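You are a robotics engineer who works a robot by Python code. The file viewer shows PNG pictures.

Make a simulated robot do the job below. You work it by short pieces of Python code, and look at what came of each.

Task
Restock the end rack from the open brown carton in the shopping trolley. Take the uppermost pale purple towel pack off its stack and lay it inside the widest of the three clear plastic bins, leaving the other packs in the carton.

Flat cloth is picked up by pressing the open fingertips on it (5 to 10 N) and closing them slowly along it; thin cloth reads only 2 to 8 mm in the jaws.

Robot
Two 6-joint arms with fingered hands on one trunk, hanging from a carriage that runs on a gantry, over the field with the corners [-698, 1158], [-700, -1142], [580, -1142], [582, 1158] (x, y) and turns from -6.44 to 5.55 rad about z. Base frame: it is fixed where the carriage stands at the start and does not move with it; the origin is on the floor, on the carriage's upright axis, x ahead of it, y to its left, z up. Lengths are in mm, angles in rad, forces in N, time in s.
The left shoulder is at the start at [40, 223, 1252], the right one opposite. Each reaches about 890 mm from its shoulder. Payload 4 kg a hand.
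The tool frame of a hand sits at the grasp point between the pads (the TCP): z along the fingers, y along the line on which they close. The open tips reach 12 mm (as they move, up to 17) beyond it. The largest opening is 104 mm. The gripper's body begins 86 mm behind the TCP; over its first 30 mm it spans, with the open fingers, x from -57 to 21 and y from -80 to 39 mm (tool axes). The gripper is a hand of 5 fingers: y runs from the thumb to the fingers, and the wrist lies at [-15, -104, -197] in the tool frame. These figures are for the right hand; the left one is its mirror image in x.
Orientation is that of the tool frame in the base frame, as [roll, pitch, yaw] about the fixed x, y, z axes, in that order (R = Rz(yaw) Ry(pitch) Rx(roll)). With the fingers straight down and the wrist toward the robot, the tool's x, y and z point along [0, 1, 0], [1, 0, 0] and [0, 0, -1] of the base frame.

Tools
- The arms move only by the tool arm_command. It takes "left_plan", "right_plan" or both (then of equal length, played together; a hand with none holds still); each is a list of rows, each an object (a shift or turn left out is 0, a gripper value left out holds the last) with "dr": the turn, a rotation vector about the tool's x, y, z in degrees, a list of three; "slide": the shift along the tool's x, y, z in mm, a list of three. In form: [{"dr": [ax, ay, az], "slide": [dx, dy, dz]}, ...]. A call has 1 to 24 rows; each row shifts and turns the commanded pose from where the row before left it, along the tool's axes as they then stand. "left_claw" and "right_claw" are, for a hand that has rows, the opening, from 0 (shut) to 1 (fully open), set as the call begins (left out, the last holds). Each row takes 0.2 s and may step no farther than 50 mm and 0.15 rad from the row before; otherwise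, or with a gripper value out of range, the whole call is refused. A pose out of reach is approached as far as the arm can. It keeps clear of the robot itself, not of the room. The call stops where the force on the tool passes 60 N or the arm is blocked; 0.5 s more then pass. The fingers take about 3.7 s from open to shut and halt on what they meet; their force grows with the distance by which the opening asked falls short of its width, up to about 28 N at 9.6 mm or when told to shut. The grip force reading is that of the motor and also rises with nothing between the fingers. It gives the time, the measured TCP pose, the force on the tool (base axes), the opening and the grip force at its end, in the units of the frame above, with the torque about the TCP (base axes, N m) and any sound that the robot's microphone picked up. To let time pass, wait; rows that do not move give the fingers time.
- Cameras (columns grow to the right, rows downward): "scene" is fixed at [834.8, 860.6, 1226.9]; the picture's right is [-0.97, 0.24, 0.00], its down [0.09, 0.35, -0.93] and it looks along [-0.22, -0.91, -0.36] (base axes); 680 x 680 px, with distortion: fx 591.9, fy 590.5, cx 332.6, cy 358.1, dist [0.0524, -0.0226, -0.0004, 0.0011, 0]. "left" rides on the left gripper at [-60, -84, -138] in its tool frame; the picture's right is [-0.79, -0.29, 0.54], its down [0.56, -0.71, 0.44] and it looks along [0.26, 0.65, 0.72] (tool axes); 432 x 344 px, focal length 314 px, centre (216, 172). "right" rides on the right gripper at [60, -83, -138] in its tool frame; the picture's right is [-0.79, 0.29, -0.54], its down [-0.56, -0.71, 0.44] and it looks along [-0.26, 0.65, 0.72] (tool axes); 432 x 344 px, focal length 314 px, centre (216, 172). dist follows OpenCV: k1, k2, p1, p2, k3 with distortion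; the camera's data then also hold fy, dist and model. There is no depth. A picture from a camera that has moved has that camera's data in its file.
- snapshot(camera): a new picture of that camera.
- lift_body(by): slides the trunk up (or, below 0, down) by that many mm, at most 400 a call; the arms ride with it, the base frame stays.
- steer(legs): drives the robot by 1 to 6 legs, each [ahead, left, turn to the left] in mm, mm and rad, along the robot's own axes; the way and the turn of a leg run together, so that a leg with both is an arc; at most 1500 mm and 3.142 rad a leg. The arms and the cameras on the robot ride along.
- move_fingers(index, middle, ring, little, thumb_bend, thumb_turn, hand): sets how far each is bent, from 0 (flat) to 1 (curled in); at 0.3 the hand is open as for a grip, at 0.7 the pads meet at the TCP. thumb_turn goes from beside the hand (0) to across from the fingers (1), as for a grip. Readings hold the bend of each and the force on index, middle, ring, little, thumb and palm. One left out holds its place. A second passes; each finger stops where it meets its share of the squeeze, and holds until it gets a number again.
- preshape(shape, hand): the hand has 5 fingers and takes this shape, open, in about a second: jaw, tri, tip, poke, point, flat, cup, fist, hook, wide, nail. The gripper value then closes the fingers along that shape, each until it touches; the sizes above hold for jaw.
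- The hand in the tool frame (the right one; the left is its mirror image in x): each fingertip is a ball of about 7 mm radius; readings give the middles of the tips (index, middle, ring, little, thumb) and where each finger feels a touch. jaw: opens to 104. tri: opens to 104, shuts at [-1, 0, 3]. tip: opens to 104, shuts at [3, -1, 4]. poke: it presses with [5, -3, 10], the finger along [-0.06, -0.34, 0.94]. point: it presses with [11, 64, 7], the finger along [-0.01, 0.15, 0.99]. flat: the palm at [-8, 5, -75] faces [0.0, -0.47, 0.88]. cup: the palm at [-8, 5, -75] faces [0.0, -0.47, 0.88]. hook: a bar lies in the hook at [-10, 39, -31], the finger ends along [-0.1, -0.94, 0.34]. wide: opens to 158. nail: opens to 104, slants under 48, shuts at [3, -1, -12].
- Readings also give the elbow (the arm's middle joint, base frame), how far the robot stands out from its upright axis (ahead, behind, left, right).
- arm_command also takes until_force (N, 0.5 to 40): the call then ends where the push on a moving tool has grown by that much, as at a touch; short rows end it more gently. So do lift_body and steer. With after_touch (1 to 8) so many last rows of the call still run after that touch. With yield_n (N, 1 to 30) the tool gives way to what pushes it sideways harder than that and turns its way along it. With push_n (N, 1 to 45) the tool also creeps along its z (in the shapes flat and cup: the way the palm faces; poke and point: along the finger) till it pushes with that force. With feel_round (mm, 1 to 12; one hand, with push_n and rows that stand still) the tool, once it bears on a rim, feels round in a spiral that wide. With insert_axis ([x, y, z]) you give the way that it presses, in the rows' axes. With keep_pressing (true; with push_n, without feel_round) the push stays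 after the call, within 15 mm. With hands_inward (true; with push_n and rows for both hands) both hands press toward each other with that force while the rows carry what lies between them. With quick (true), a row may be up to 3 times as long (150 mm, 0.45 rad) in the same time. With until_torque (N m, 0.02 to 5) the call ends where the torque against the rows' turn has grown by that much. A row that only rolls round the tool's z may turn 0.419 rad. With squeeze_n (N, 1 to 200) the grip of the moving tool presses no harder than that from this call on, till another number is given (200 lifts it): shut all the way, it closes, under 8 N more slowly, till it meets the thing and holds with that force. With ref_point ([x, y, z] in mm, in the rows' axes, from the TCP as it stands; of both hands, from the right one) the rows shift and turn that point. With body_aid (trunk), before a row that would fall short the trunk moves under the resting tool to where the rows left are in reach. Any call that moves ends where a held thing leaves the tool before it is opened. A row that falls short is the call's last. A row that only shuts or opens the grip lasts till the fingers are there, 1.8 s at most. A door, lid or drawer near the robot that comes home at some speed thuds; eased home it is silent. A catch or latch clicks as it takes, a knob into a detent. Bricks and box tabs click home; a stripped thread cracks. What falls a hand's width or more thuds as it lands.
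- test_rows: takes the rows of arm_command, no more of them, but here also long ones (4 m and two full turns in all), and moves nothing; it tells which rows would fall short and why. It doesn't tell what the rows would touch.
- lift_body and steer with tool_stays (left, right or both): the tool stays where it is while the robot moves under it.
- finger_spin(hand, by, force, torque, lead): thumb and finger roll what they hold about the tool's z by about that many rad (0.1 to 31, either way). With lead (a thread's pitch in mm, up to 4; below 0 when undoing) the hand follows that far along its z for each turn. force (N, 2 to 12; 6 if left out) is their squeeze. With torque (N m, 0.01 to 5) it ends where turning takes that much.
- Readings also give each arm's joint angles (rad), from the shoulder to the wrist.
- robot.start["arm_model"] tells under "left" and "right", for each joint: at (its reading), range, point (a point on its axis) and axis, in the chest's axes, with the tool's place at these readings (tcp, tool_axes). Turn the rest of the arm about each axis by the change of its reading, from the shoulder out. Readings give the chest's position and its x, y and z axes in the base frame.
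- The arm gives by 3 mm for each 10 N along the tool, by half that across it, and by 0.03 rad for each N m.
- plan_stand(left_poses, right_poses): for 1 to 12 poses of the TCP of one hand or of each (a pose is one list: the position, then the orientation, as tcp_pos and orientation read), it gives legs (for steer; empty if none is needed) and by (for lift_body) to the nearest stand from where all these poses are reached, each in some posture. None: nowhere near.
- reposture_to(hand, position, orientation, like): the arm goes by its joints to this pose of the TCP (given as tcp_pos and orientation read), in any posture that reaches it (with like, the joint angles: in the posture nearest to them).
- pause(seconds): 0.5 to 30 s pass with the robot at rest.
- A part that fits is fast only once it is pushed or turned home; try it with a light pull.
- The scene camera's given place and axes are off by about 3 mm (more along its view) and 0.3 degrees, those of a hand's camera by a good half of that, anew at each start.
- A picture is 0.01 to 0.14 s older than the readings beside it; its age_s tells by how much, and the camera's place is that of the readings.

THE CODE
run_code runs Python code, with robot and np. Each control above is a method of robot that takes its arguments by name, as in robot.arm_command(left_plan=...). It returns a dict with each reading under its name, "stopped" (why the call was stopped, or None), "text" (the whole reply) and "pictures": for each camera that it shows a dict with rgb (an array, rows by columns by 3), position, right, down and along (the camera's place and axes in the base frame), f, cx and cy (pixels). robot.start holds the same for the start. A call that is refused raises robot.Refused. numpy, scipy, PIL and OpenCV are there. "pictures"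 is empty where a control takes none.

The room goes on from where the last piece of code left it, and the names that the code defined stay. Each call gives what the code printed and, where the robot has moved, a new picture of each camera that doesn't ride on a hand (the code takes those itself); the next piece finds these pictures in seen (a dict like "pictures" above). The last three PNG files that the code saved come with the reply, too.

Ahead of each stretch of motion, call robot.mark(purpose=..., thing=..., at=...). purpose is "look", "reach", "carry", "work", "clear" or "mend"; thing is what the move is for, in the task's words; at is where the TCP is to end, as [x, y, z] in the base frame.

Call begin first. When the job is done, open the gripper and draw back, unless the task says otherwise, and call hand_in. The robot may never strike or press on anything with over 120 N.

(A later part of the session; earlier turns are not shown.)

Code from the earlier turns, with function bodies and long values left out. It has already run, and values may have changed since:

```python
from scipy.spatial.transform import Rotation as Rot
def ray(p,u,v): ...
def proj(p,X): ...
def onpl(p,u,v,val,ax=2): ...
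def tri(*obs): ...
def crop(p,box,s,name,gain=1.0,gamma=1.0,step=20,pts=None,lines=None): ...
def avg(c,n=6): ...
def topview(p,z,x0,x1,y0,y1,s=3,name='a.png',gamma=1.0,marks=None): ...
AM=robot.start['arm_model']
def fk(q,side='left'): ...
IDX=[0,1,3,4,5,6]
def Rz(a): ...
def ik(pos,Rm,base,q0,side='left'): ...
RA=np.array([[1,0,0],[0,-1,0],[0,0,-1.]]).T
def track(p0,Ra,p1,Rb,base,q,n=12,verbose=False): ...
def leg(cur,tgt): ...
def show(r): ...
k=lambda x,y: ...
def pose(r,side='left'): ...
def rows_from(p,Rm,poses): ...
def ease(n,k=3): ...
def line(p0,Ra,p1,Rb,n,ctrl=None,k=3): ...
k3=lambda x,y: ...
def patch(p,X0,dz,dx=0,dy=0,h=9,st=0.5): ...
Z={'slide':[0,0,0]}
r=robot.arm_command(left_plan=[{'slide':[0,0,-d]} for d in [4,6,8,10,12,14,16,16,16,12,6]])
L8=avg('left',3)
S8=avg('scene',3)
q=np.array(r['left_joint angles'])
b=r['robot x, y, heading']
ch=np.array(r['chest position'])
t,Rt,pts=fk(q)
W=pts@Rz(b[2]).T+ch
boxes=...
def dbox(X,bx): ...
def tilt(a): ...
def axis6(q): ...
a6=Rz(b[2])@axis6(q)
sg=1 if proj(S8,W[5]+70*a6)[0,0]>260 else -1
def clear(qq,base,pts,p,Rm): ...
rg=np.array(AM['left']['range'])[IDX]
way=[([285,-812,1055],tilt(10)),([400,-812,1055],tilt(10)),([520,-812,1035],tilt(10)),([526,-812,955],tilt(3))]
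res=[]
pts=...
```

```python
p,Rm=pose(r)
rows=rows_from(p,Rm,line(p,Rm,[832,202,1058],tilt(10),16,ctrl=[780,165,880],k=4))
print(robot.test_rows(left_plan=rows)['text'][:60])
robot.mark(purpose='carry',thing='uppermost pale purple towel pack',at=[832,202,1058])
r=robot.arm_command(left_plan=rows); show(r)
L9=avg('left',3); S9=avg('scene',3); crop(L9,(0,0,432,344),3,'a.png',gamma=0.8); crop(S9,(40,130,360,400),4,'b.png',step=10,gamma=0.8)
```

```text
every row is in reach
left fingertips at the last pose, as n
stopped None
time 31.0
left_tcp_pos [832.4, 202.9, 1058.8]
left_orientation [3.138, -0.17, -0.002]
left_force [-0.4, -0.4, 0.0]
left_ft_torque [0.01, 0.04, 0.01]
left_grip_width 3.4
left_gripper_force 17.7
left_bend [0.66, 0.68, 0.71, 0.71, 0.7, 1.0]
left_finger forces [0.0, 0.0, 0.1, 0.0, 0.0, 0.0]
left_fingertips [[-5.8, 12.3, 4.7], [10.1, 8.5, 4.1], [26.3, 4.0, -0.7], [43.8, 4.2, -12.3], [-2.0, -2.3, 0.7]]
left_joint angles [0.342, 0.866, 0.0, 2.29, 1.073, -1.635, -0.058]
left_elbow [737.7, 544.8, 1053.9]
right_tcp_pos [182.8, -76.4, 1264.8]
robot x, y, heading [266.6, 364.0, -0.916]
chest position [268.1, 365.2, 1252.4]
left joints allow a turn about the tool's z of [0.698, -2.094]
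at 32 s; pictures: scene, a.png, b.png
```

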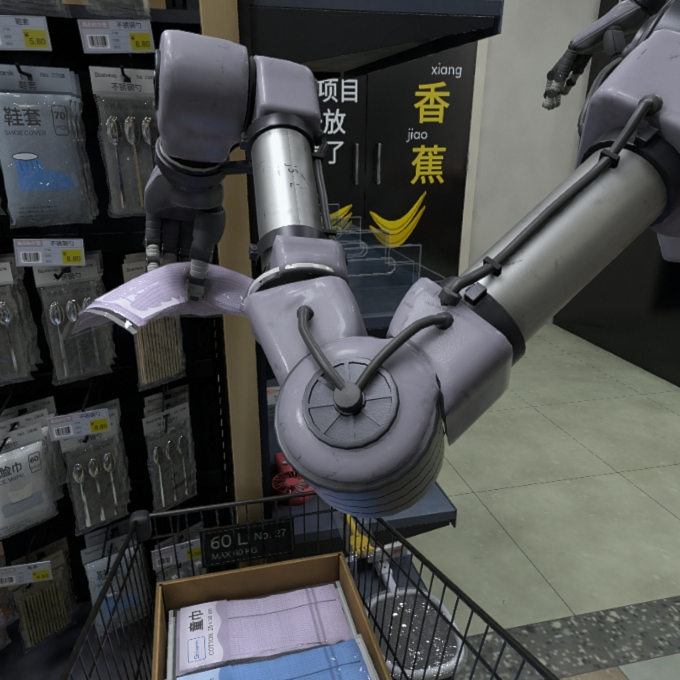

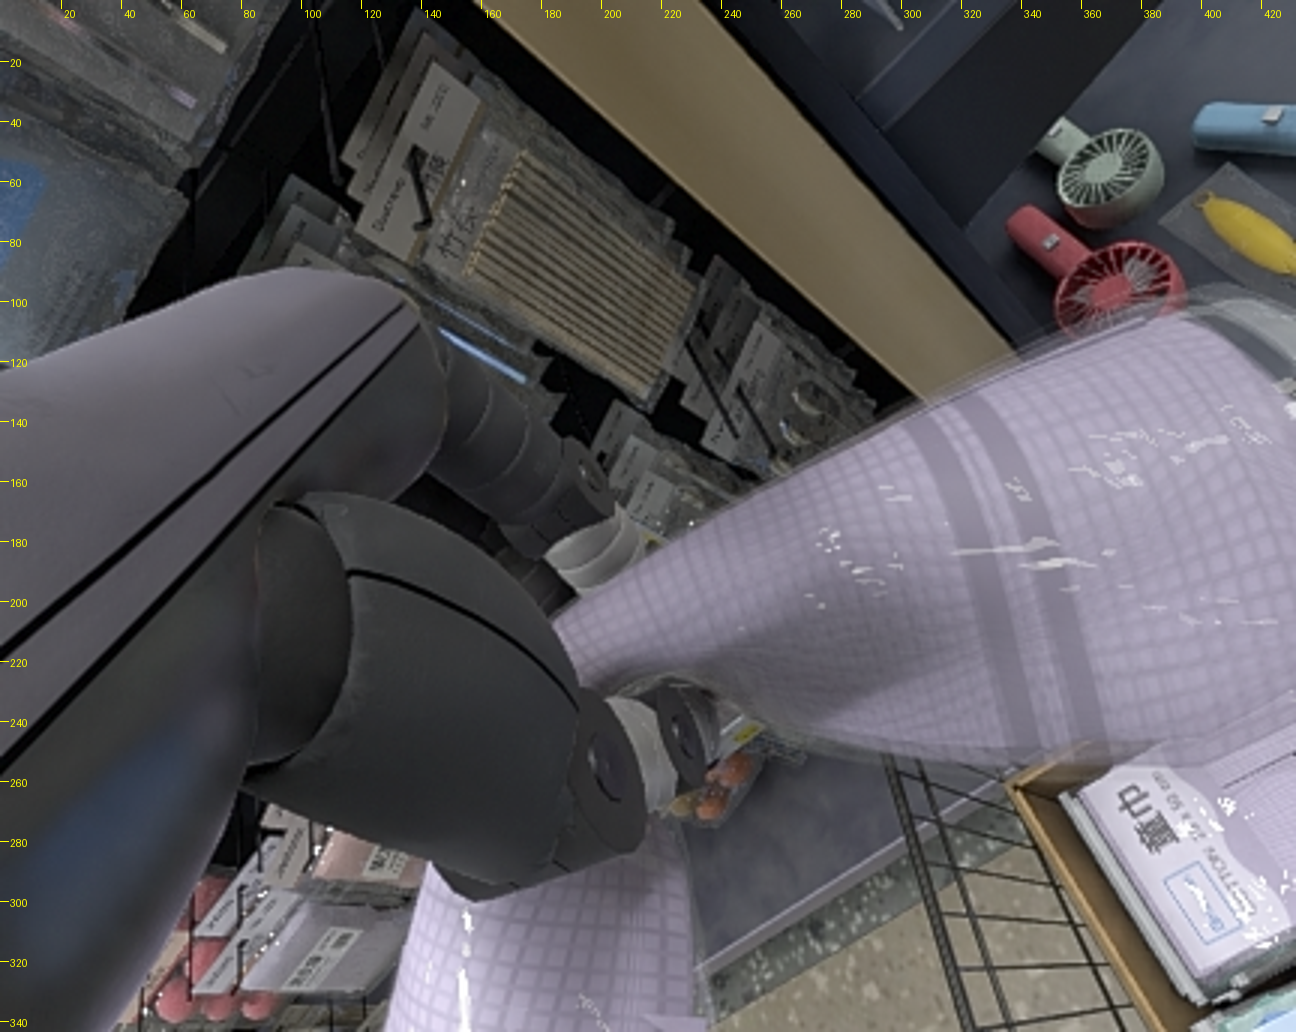

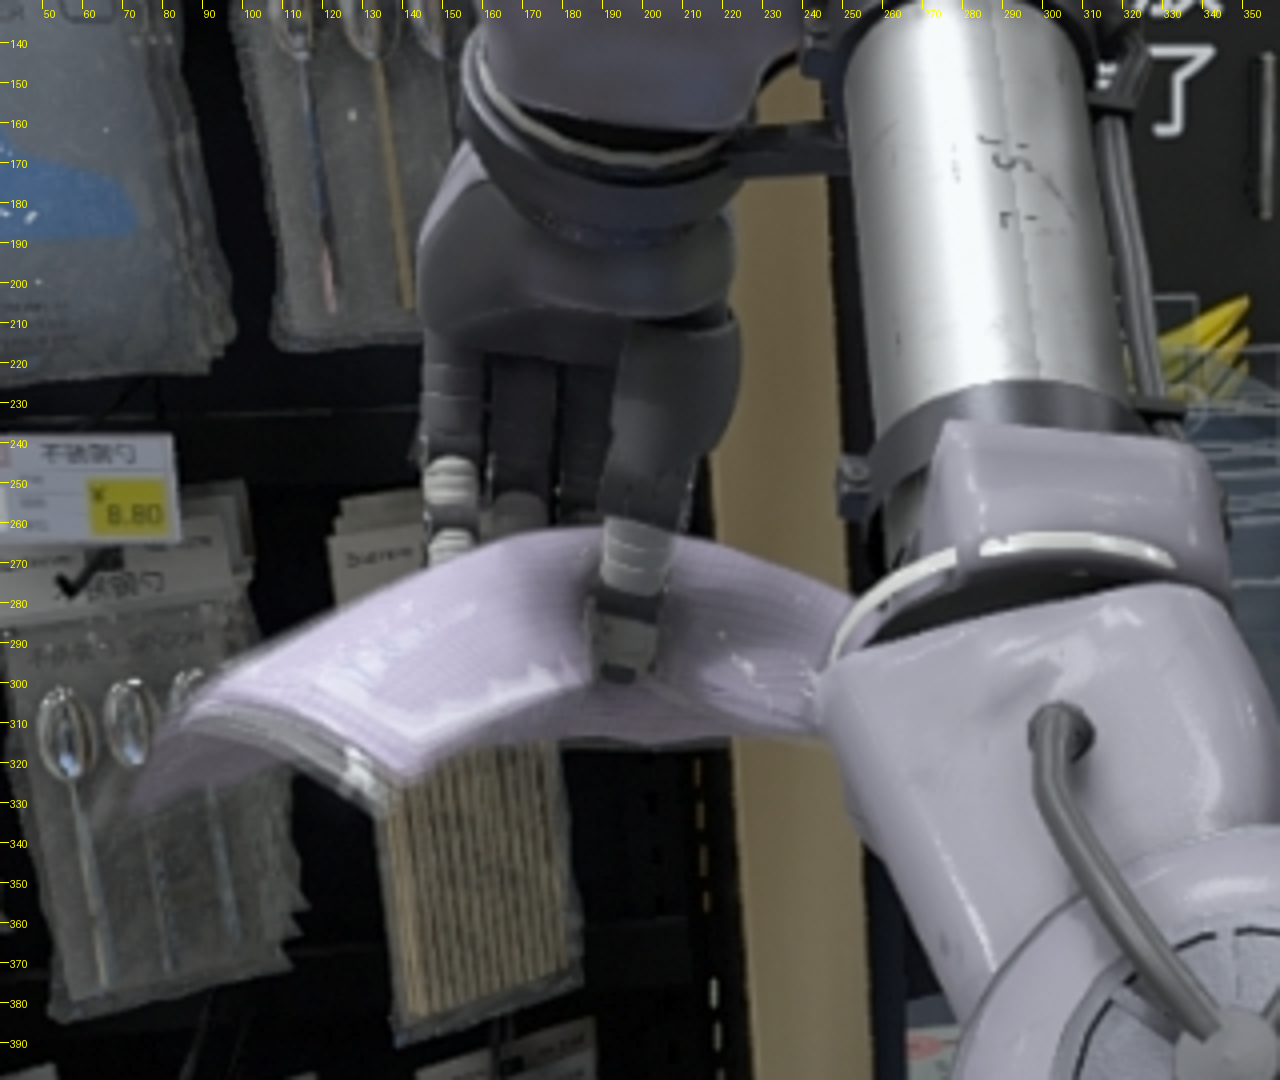

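```python
def intool(pic,p,Rm):
    d=dict(pic); d['position']=Rm.T@(np.array(pic['position'])-p)
    for k_ in ('right','down','along'): d[k_]=Rm.T@np.array(pic[k_])
    return d
p9,R9=pose(r)
T8=intool(S8,np.array([770.1,156.1,660.9]),RA); T9=intool(S9,p9,R9)
for a,c in [((229,632),(133,334)),((172,612),(62,338))]:
    X,e=tri((T8,*a),(T9,*c)); print(X,e,(R9@X).round(0))
print('wrist top',onpl(S9,175,30,307,1))
s=[robot.snapshot(camera='scene') for i in range(2)]
print([x['text'][:80] for x in s])
crop(s[0]['pictures']['scene'],(40,220,280,360),5,'a.png',step=10); crop(s[1]['pictures']['scene'],(40,220,280,360),5,'b.png',step=10)
# base route: straight back, one arc round the rack's corner
cur=r['robot x, y, heading']; off=p9[:2]-np.array(cur[:2]); print(off)
```

```text
[  53.4 -125.3   10. ] [0.4, 0.4] [ 55. 125.  -1.]
[125.8 -27.6  53.3] [0.6, 0.6] [133.  27. -31.]
wrist top [ 827.49454723  307.         1300.62724974]
['taken', 'taken']
[ 565.8 -161.1]
at 35 s; pictures: a.png, b.png
```

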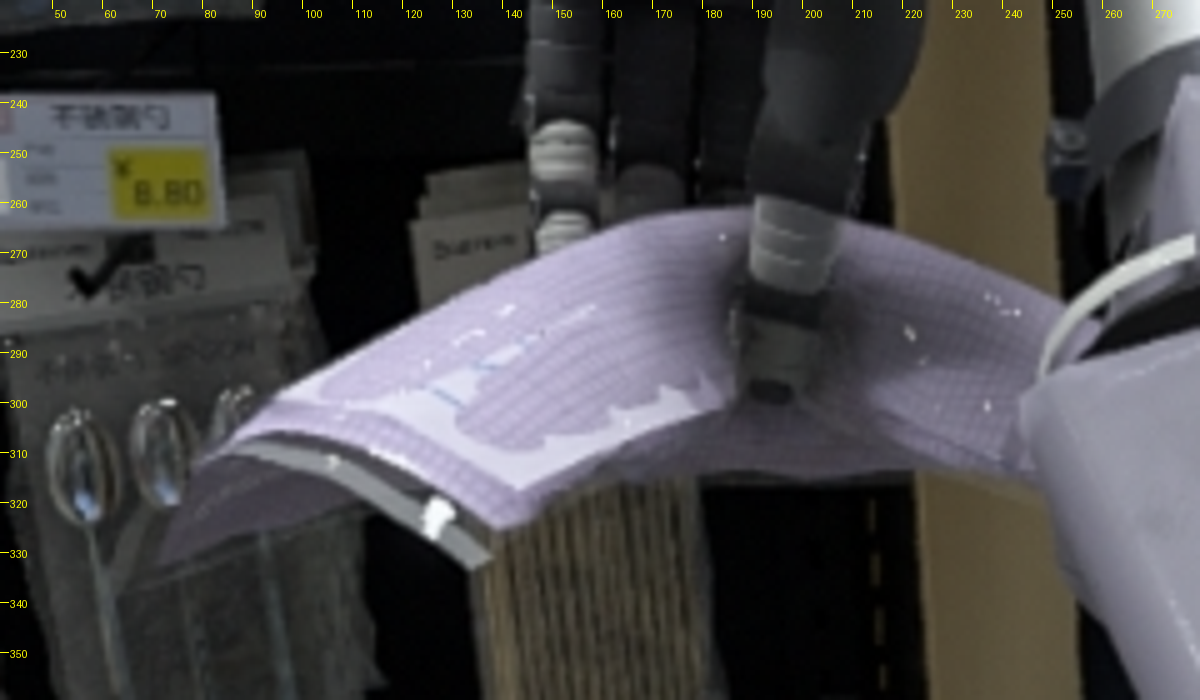

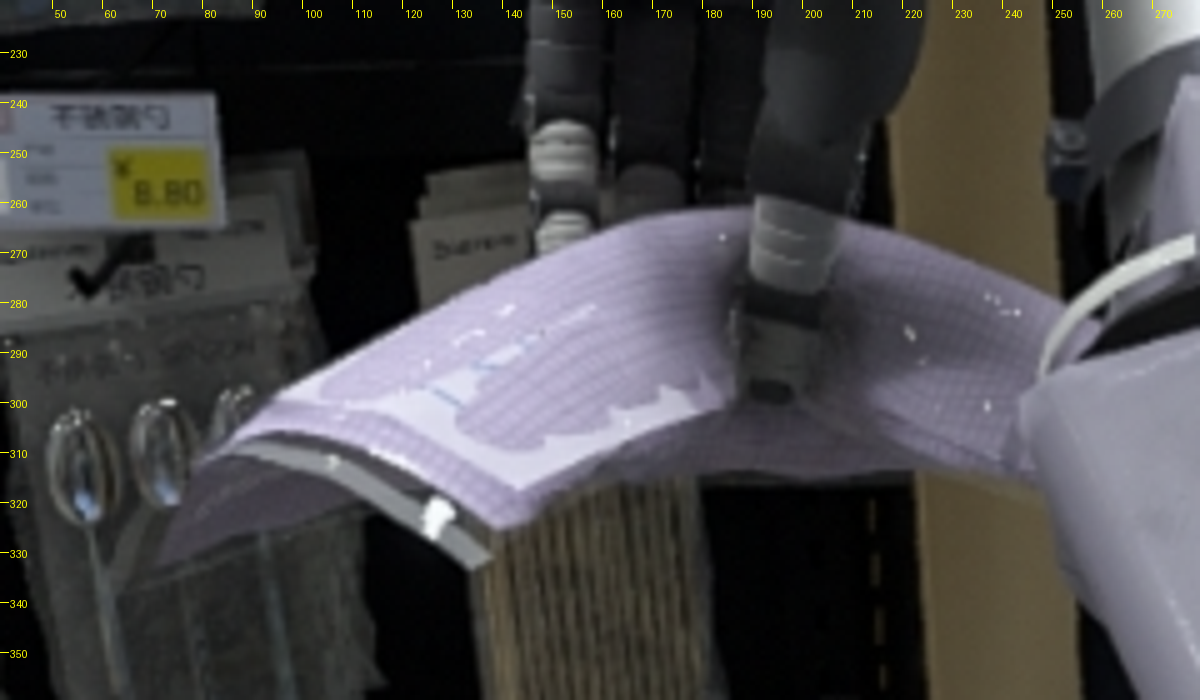

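```python
def ori(t,yaw): return Rz(np.radians(yaw))@tilt(t)
way=[([281,-835,1058],ori(10,0)),([400,-835,1062],ori(8,-8)),([525,-835,1045],ori(5,-15)),([533,-835,955],ori(3,-15))]
base=(-285,-674,1252,-0.916); qq=np.array(r['left_joint angles']); ok=True
for p_,R_ in way:
    qq,e,pts=ik(p_,R_,base,qq); c=clear(qq,base,pts,np.array(p_),R_); print(p_,qq.round(2),round(e,1),c); ok&=(e<1 and c[0][0]>15 and qq[3]>0.65)
best=None
for xb,yb in [(-285,-674),(-270,-674),(-270,-690),(-260,-680)]:
    qq,e,pts=ik(*way[-1],(xb,yb,1252,-0.916),qq); print(xb,yb,qq.round(2),round(e,1))
```

```text
[281, -835, 1058] [ 0.34  0.86  0.    2.29  1.07 -1.64 -0.06] 0.0 [(73, 'wr', 'lip'), (101, 'wr', 'upper')]
[400, -835, 1062] [ 0.61  0.82  0.    1.76  1.2  -1.69 -0.54] 0.0 [(29, 'wh', 'lip'), (40, 'wr', 'lip')]
[525, -835, 1045] [ 1.22  0.63  0.    0.69  0.86 -1.74 -1.27] 0.0 [(46, 'wh', 'upper'), (71, 'fore', 'upper')]
[533, -835, 955] [ 1.26  0.6   0.    0.34  0.8  -1.51 -1.48] 7.7 [(39, 'cam', 'b3L'), (57, 'wr', 'b3L')]
-285 -674 [ 1.26  0.6   0.    0.34  0.8  -1.51 -1.48] 7.7
-270 -674 [ 1.37  0.58  0.    0.15  0.75 -1.47 -1.55] 0.0
-270 -690 [ 1.43  0.6   0.    0.05  0.73 -1.44 -1.61] 0.0
-260 -680 [ 1.44  0.59  0.    0.03  0.72 -1.44 -1.59] 4.5
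at 35 s; pictures: none, as the robot has not moved
```

```python
base=(-232,-678,1252,-0.916)
way=[([334,-839,1058],ori(10,0)),([430,-836,1060],ori(8,-8)),([525,-835,1045],ori(5,-15)),([533,-835,955],ori(3,-15))]
qq=np.array(r['left_joint angles']); ok=True
for p_,R_ in way:
    qq,e,pts=ik(p_,R_,base,qq); c=clear(qq,base,pts,np.array(p_),R_); print(p_,qq.round(2),round(e,1),c); ok&=(e<1 and c[0][0]>15 and qq[3]>0.65)
print(ok)
if ok:
    cur=r['robot x, y, heading']; h=cur[2]
    wp=[cur,(-325,170,h),(-325,-575,h),(-232,-678,h)]
    robot.mark(purpose='carry',thing='uppermost pale purple towel pack',at=[334,-839,1058])
    r=robot.steer(legs=[leg(wp[i],wp[i+1]) for i in range(3)]); show(r)
    L10=avg('left',1); S10=avg('scene',1); crop(L10,(0,0,432,344),3,'a.png',gamma=0.7); crop(S10,(240,40,520,300),4,'b.png',step=10,gamma=0.7)
```

```text
[334, -839, 1058] [ 0.34  0.86  0.    2.29  1.07 -1.64 -0.06] 0.0 [(44, 'wr', 'lip'), (74, 'wr', 'upper')]
[430, -836, 1060] [ 0.54  0.87  0.    1.87  1.23 -1.65 -0.46] 0.0 [(32, 'wh', 'lip'), (57, 'wr', 'lip')]
[525, -835, 1045] [ 0.89  0.71  0.    1.25  1.11 -1.8  -0.96] 0.0 [(53, 'wh', 'upper'), (70, 'j5', 'b3L')]
[533, -835, 955] [ 0.82  0.67  0.    1.07  1.07 -1.67 -1.11] 0.0 [(39, 'cam', 'b3L'), (40, 'fore', 'b3L')]
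True
stopped None
time 43.4
left_tcp_pos [330.4, -835.2, 1058.7]
left_orientation [3.136, -0.169, 0.008]
left_force [0.4, -0.6, -0.5]
left_ft_torque [0.01, 0.04, -0.01]
left_grip_width 3.4
left_gripper_force 17.8
left_bend [0.65, 0.68, 0.71, 0.71, 0.7, 1.0]
left_finger forces [0.0, 0.1, 0.0, 0.0, 0.0, 0.1]
left_fingertips [[-7.3, 12.0, 5.2], [10.6, 8.6, 4.5], [26.3, 4.0, -0.7], [43.8, 4.2, -12.3], [-1.0, -3.0, 0.3]]
left_joint angles [0.342, 0.866, 0.0, 2.29, 1.072, -1.635, -0.058]
left_elbow [236.4, -490.3, 1053.6]
right_tcp_pos [-314.7, -1118.1, 1263.9]
robot x, y, heading [-235.0, -673.6, -0.912]
chest position [-234.1, -675.0, 1252.6]
at 44 s; pictures: scene, a.png, b.png
```

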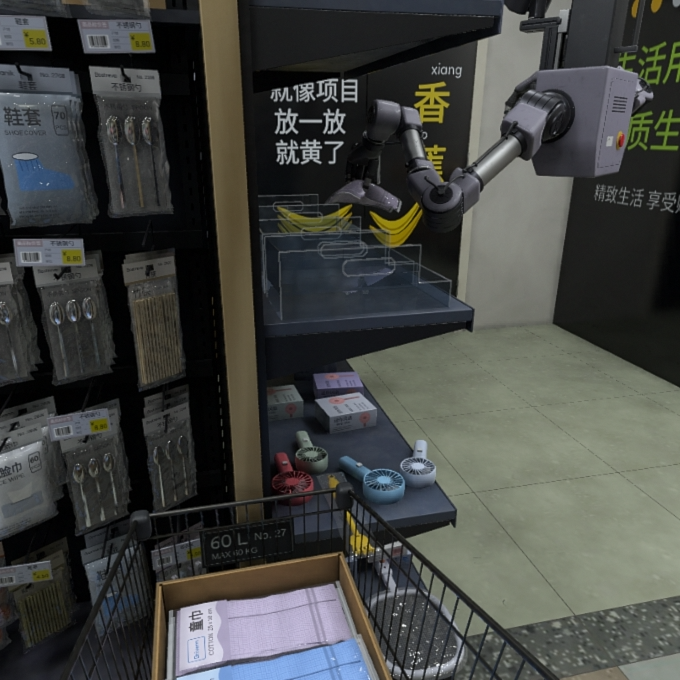

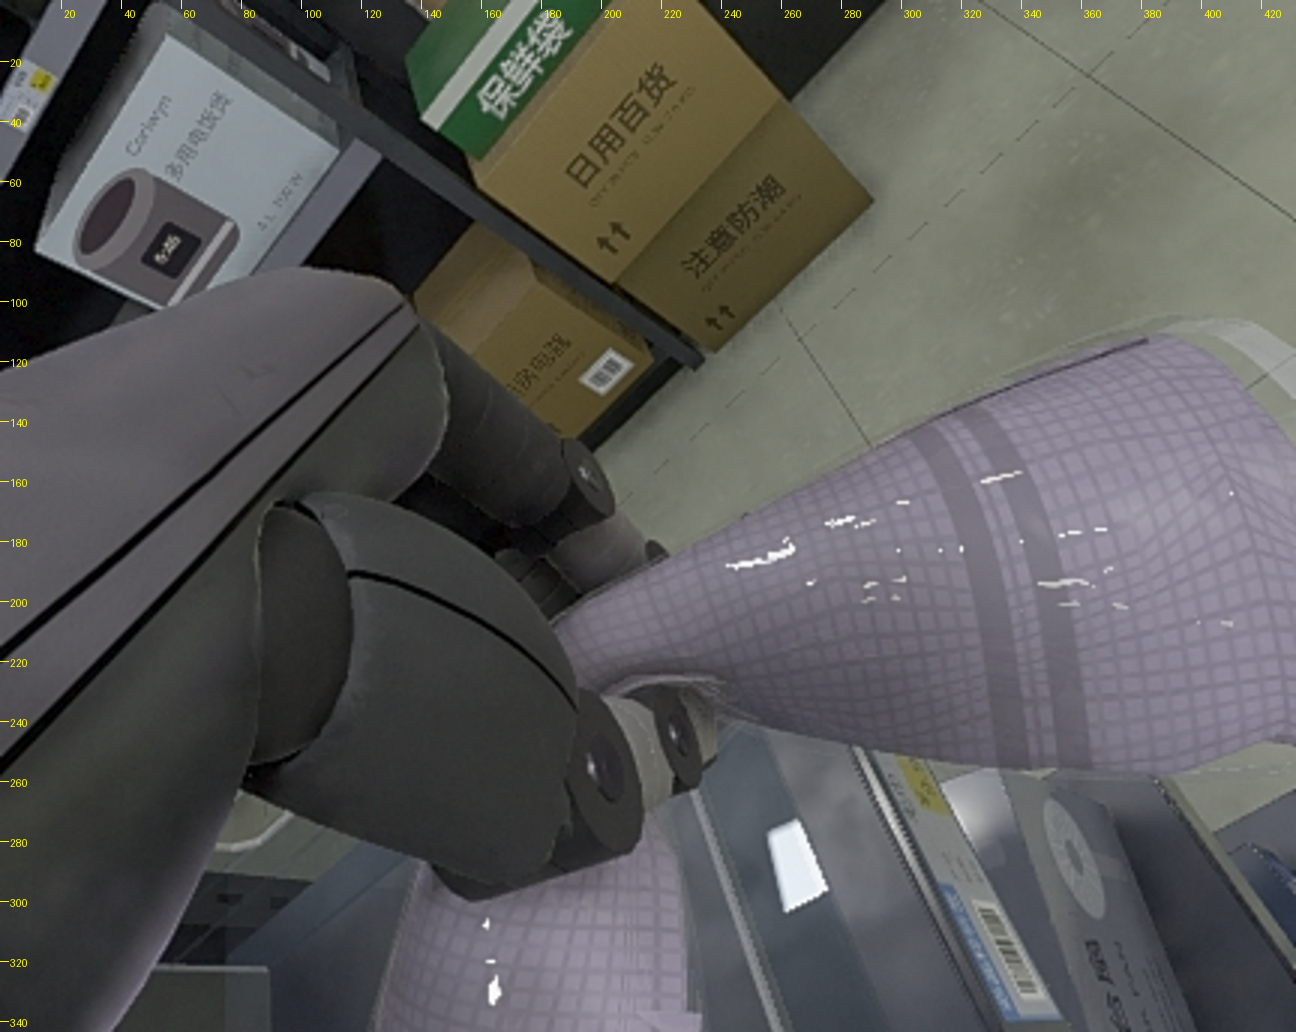

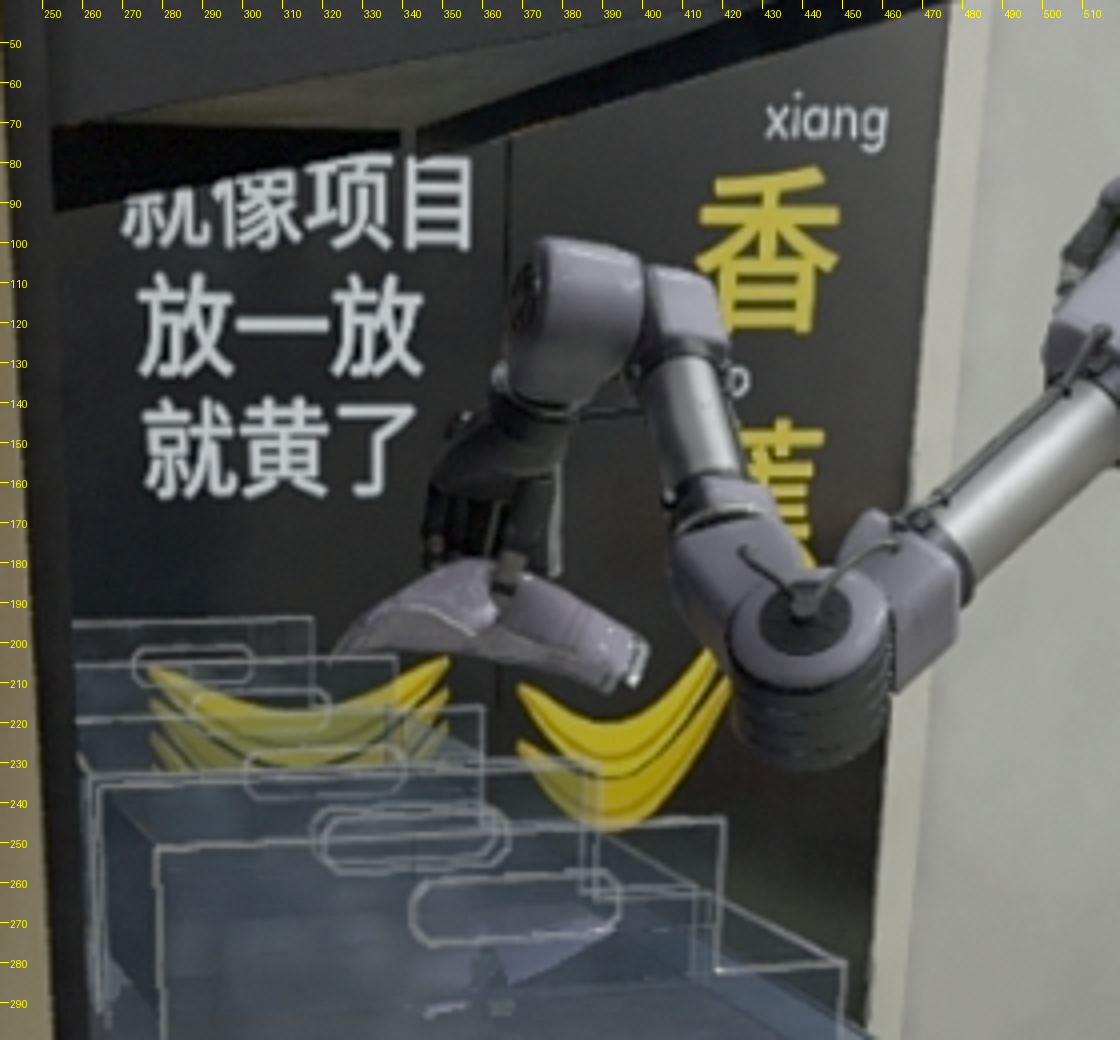

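```python
def binlines(x0=381,x1=681,yl=-673,yr=-929):
    Ls=[]
    for y in (yl,yr): Ls.append([(x0,y,939),(x0,y,986),(x0+60,y,986),(x0+60,y,1050),(x1,y,1050),(x1,y,939),(x0,y,939)])
    Ls+=[[(x0,yl,986),(x0,yr,986)],[(x0,yl,939),(x0,yr,939)],[(x1,yl,1050),(x1,yr,1050)],[(x1,yl,939),(x1,yr,939)]]
    return Ls
L10=avg('left',3); S10=avg('scene',3)
crop(L10,(0,170,432,344),3.3,'a.png',gamma=0.6,lines=binlines()); crop(S10,(300,150,420,250),10,'b.png',step=10,gamma=0.7)
print('front wall',onpl(L10,*k3(697,795),986).round(0),onpl(L10,*k3(778,1030),986).round(0),'shelf edge',onpl(L10,*k3(850,750),938).round(0),onpl(L10,*k3(980,1030),938).round(0))
print('rear corner',onpl(L10,*k3(268,967),681,0).round(0),onpl(L10,*k3(268,967),940).round(0),onpl(L10,*k3(160,965),-929,1).round(0))
for a in [(391,212),(397,211),(400,201),(395,196)]:
    print(a,[(onpl(S10,*a,y,1)-pose(r)[0]).round(0) for y in (-885,-835,-785)])
print('stripe edge',tri((S10,384,204),(L10,*k3(1045,768))))
```

```text
front wall [ 379. -856.  986.] [ 379. -797.  986.] shelf edge [ 354. -864.  938.] [ 356. -787.  938.]
rear corner [ 681. -942.  933.] [ 670. -937.  940.] [ 652. -929.  998.]
(391, 212) [array([-108.,  -50.,  -59.]), array([-90.,   0., -53.]), array([-73.,  50., -46.])]
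(397, 211) [array([-127.,  -50.,  -57.]), array([-109.,    0.,  -50.]), array([-91.,  50., -44.])]
(400, 201) [array([-135.,  -50.,  -28.]), array([-117.,    0.,  -22.]), array([-99.,  50., -16.])]
(395, 196) [array([-119.,  -50.,  -13.]), array([-101.,    0.,   -7.]), array([-83.,  50.,  -2.])]
stripe edge (array([ 279.8, -797. , 1035.6]), [4.4, 4.4])
at 49 s; pictures: a.png, b.png
```

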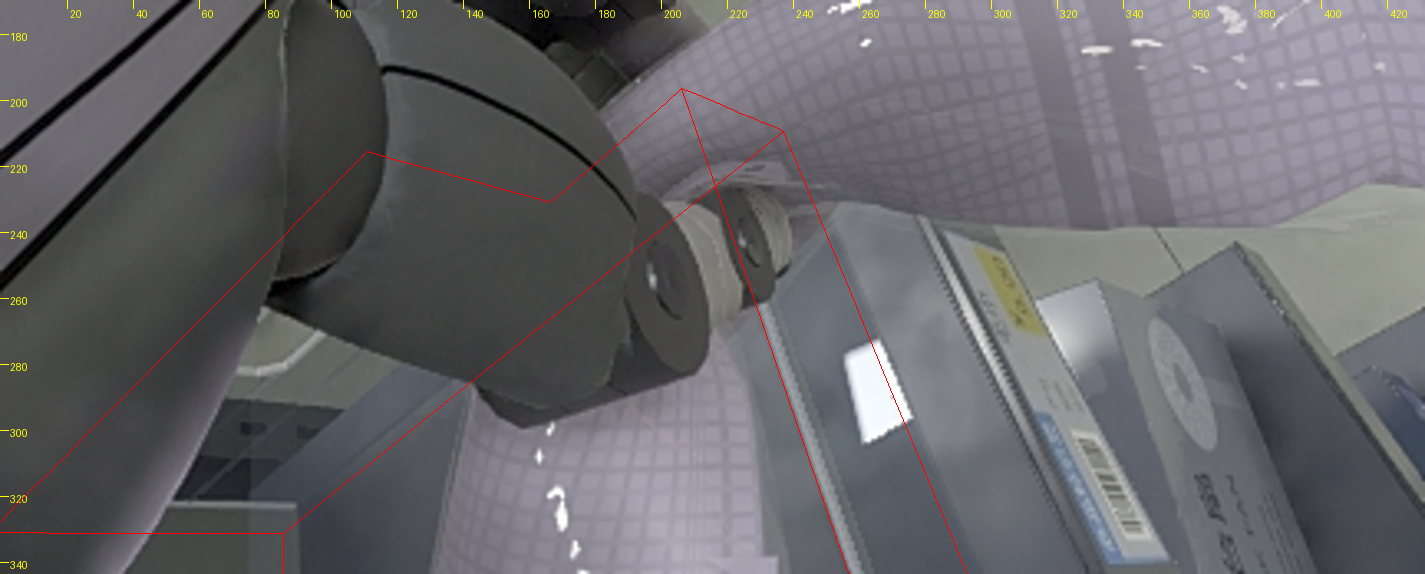

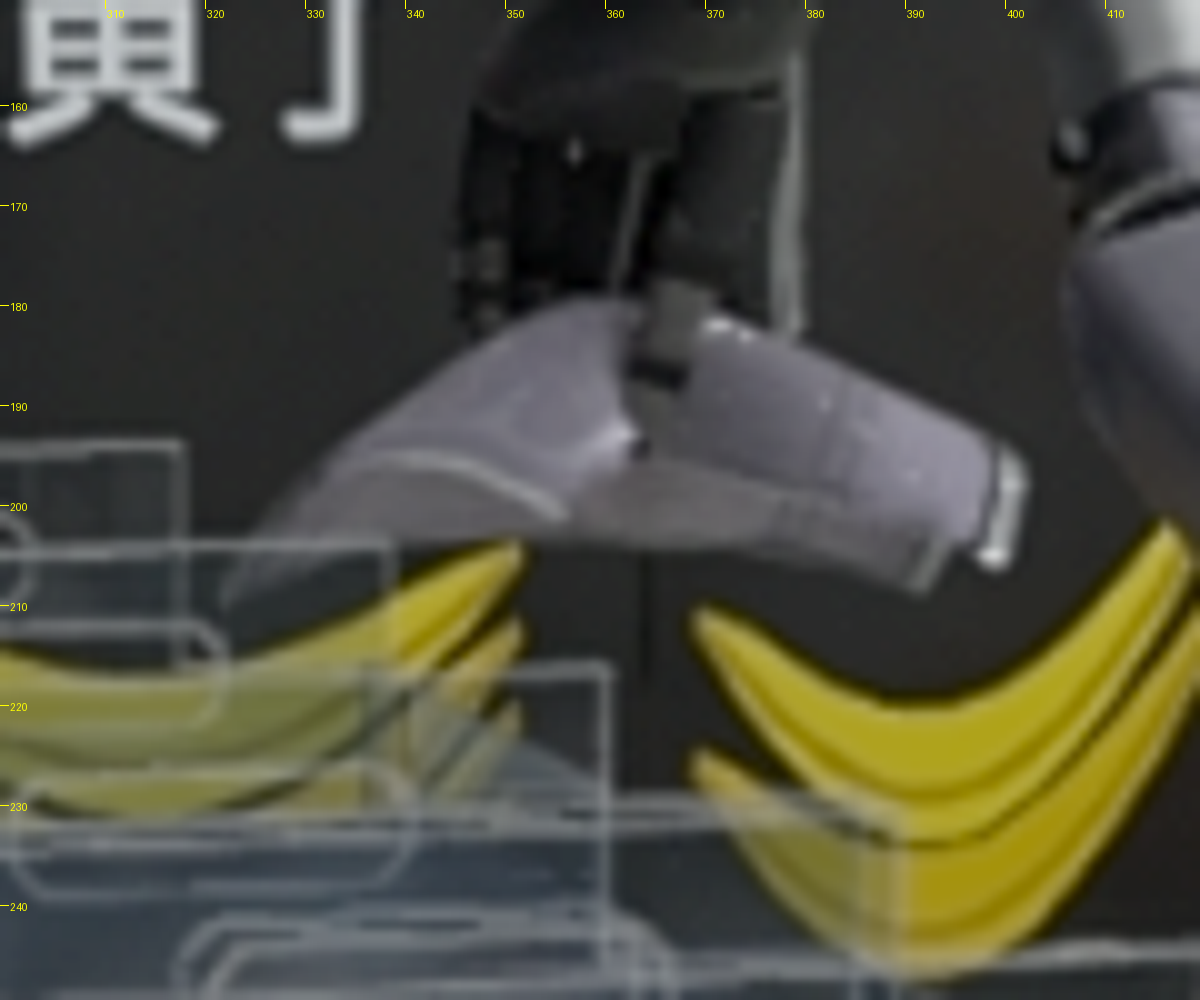

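```python
p,Rm=pose(r); Rt=ori(6,-15)
rv=Rot.from_matrix(Rt@Rm.T).as_rotvec()
pts_=[(338,1059),(353,1059),(374,1059),(398,1059),(422,1059),(446,1059),(469,1059),(489,1058),(505,1055),(516,1048),(522,1037),(523,1023),(523,1009),(523,998),(523,992)]
poses=[]
for i,(x,z) in enumerate(pts_):
    s=min(1,(x-p[0])/(522-p[0])); poses.append((np.array([x,p[1]+s*(-838-p[1]),z]),Rot.from_rotvec(rv*s).as_matrix()@Rm))
rows=rows_from(p,Rm,poses); t=robot.test_rows(left_plan=rows)['text']; print(t[:40])
base=(-234.1,-675,1252.6,-0.912); qq=np.array(r['left_joint angles']); cm=99
for p_,R_ in poses:
    qq,e,pts=ik(p_,R_,base,qq); cm=min(cm,clear(qq,base,pts,p_,R_)[0][0])
print(cm)
if t.startswith('every') and cm>15:
    robot.mark(purpose='carry',thing='pale purple towel pack into the widest clear plastic bin',at=[523,-838,957])
    r=robot.arm_command(left_plan=rows); show(r)
    L11=avg('left',1); S11=avg('scene',1); crop(L11,(0,0,432,344),3,'a.png',gamma=0.6,lines=binlines(379,677,-675,-935)); crop(S11,(240,100,440,280),6,'b.png',step=10,gamma=0.7)
```

```text
every row is in reach
left fingertips at
31
stopped None
time 56.6
left_tcp_pos [524.5, -836.1, 991.1]
left_orientation [3.141, -0.105, -0.261]
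left_force [0.0, 0.3, -0.6]
left_ft_torque [-0.04, -0.03, -0.02]
left_grip_width 3.4
left_gripper_force 18.6
left_bend [0.65, 0.68, 0.71, 0.71, 0.71, 1.0]
left_finger forces [0.1, 0.1, 0.1, 0.0, 0.0, 0.0]
left_fingertips [[-7.3, 12.0, 5.2], [10.6, 8.6, 4.5], [26.3, 4.0, -0.7], [43.8, 4.2, -12.3], [-0.8, -3.0, 0.1]]
left_joint angles [0.803, 0.681, 0.0, 1.225, 1.08, -1.693, -1.026]
left_elbow [268.6, -605.1, 1090.2]
right_tcp_pos [-314.7, -1118.3, 1263.8]
robot x, y, heading [-234.7, -674.0, -0.912]
chest position [-234.2, -675.1, 1252.6]
left joints allow a turn about the tool's z of [0.524, -3.491]
at 57 s; pictures: scene, a.png, b.png
```

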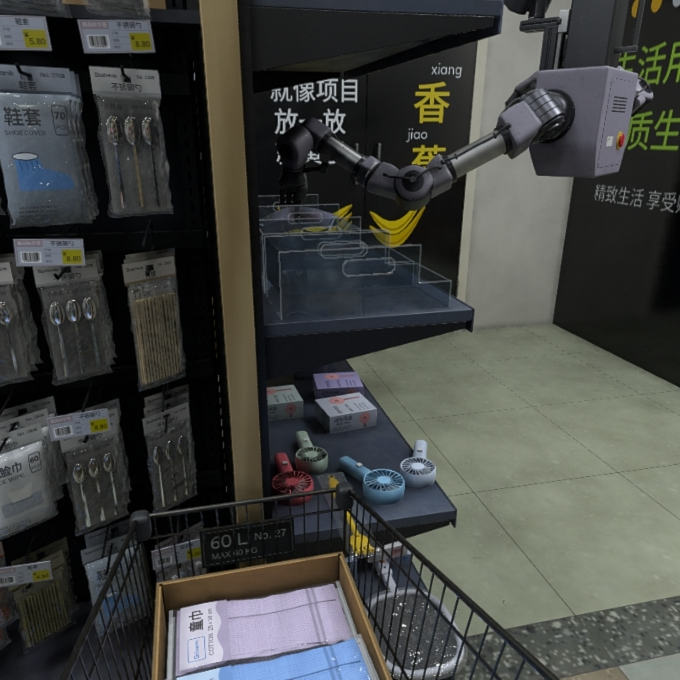

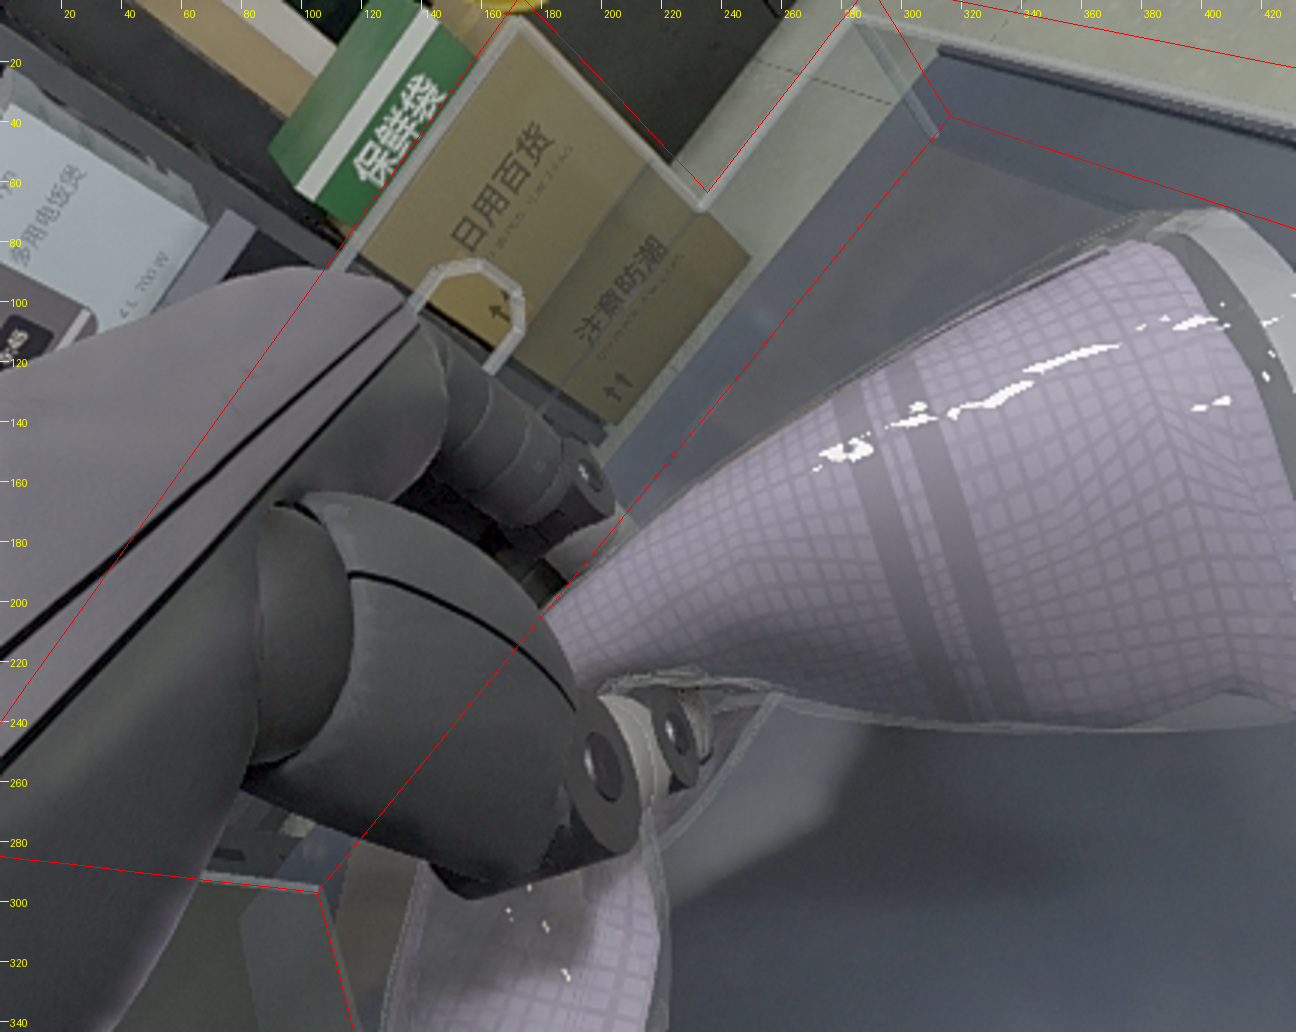

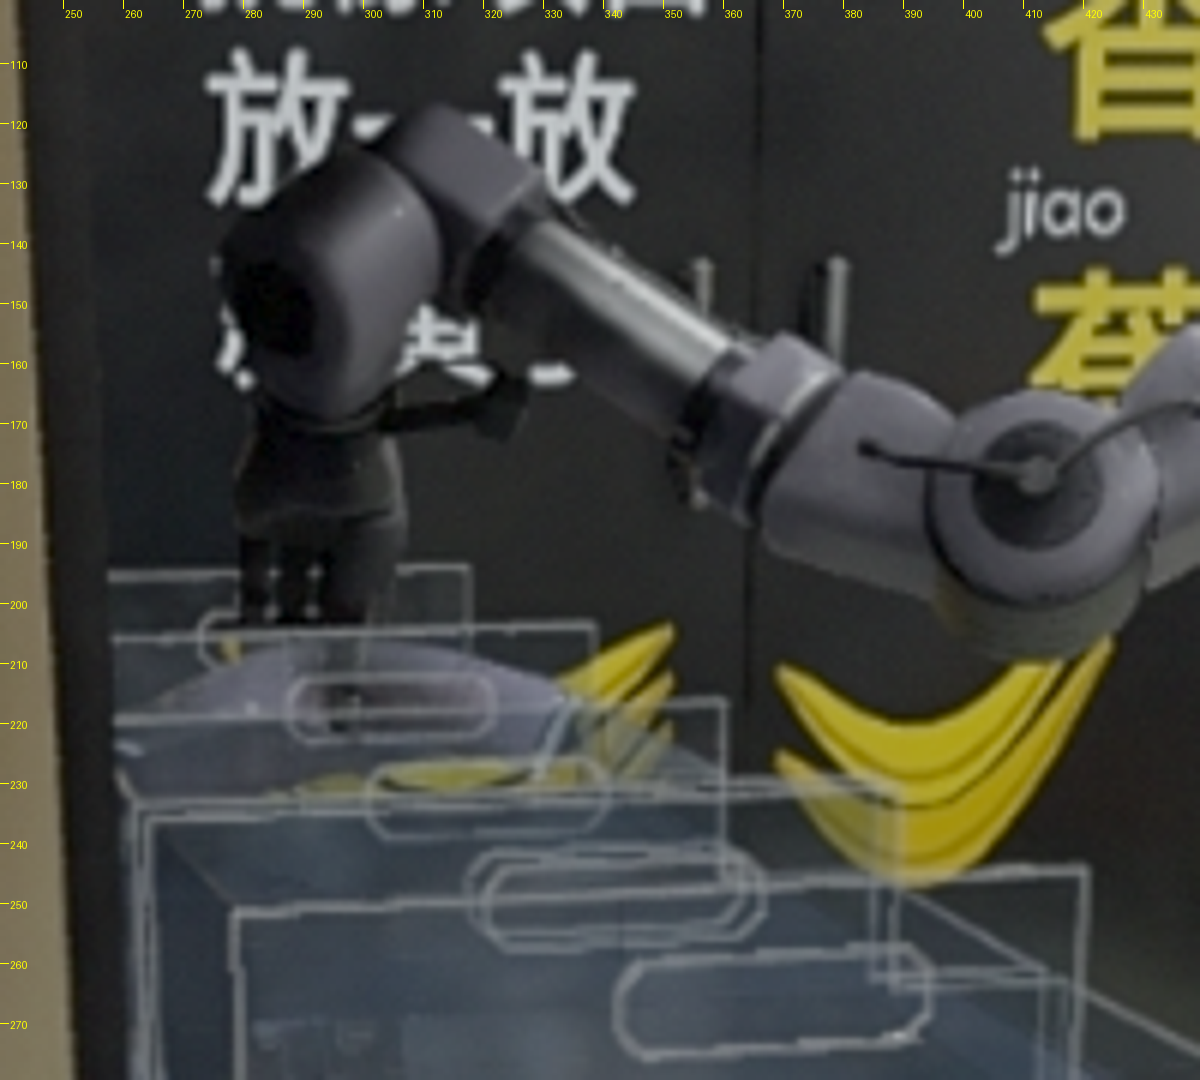

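```python
p,Rm=pose(r)
robot.mark(purpose='carry',thing='pale purple towel pack into the widest clear plastic bin',at=[525,-830,957])
r=robot.arm_command(left_plan=rows_from(p,Rm,line(p,Rm,[525,-830,957],ori(4,-15),7,k=1)),until_force=3)
print(r['left_tcp_pos'],r['left_force'],r['left_grip_width'],r['stopped'])
L12=avg('left',1); crop(L12,(0,0,432,344),2.5,'c.png',gamma=0.6)
if r['left_tcp_pos'][2]<972:
    robot.mark(purpose='clear',thing='pale purple towel pack',at=[525,-830,959])
    r=robot.arm_command(left_plan=[Z]*3,left_claw=0.8); show(r)
L13=avg('left',1); S13=avg('scene',1); crop(L13,(0,0,432,344),3,'a.png',gamma=0.6); crop(S13,(240,100,440,280),6,'b.png',step=10,gamma=0.7)
```

```text
[523.9, -830.1, 958.3] [-0.4, -0.4, 1.0] 3.4 None
stopped None
time 60.8
left_tcp_pos [523.8, -830.2, 958.2]
left_orientation [3.14, -0.07, -0.262]
left_force [-0.1, -0.2, -0.5]
left_ft_torque [0.02, 0.01, -0.01]
left_grip_width 82.0
left_gripper_force 0.1
left_bend [0.38, 0.38, 0.38, 0.39, 0.39, 0.99]
left_finger forces [0.0, 0.0, 0.0, 0.0, 0.0, 0.1]
left_fingertips [[-10.1, 49.5, 4.2], [9.4, 49.6, 4.0], [30.0, 49.2, 0.2], [52.5, 46.0, -14.1], [-0.1, -50.4, 2.9]]
left_joint angles [0.78, 0.672, 0.0, 1.152, 1.086, -1.66, -1.075]
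left_elbow [264.2, -604.6, 1083.6]
right_tcp_pos [-314.6, -1118.2, 1263.8]
robot x, y, heading [-234.7, -674.0, -0.912]
chest position [-234.1, -675.1, 1252.6]
left_mean force [0.06, -0.13, 0.29]
right_mean force [-0.18, -0.02, -0.03]
left joints allow a turn about the tool's z of [0.349, -3.491]
at 61 s; pictures: scene, c.png, a.png, b.png
```

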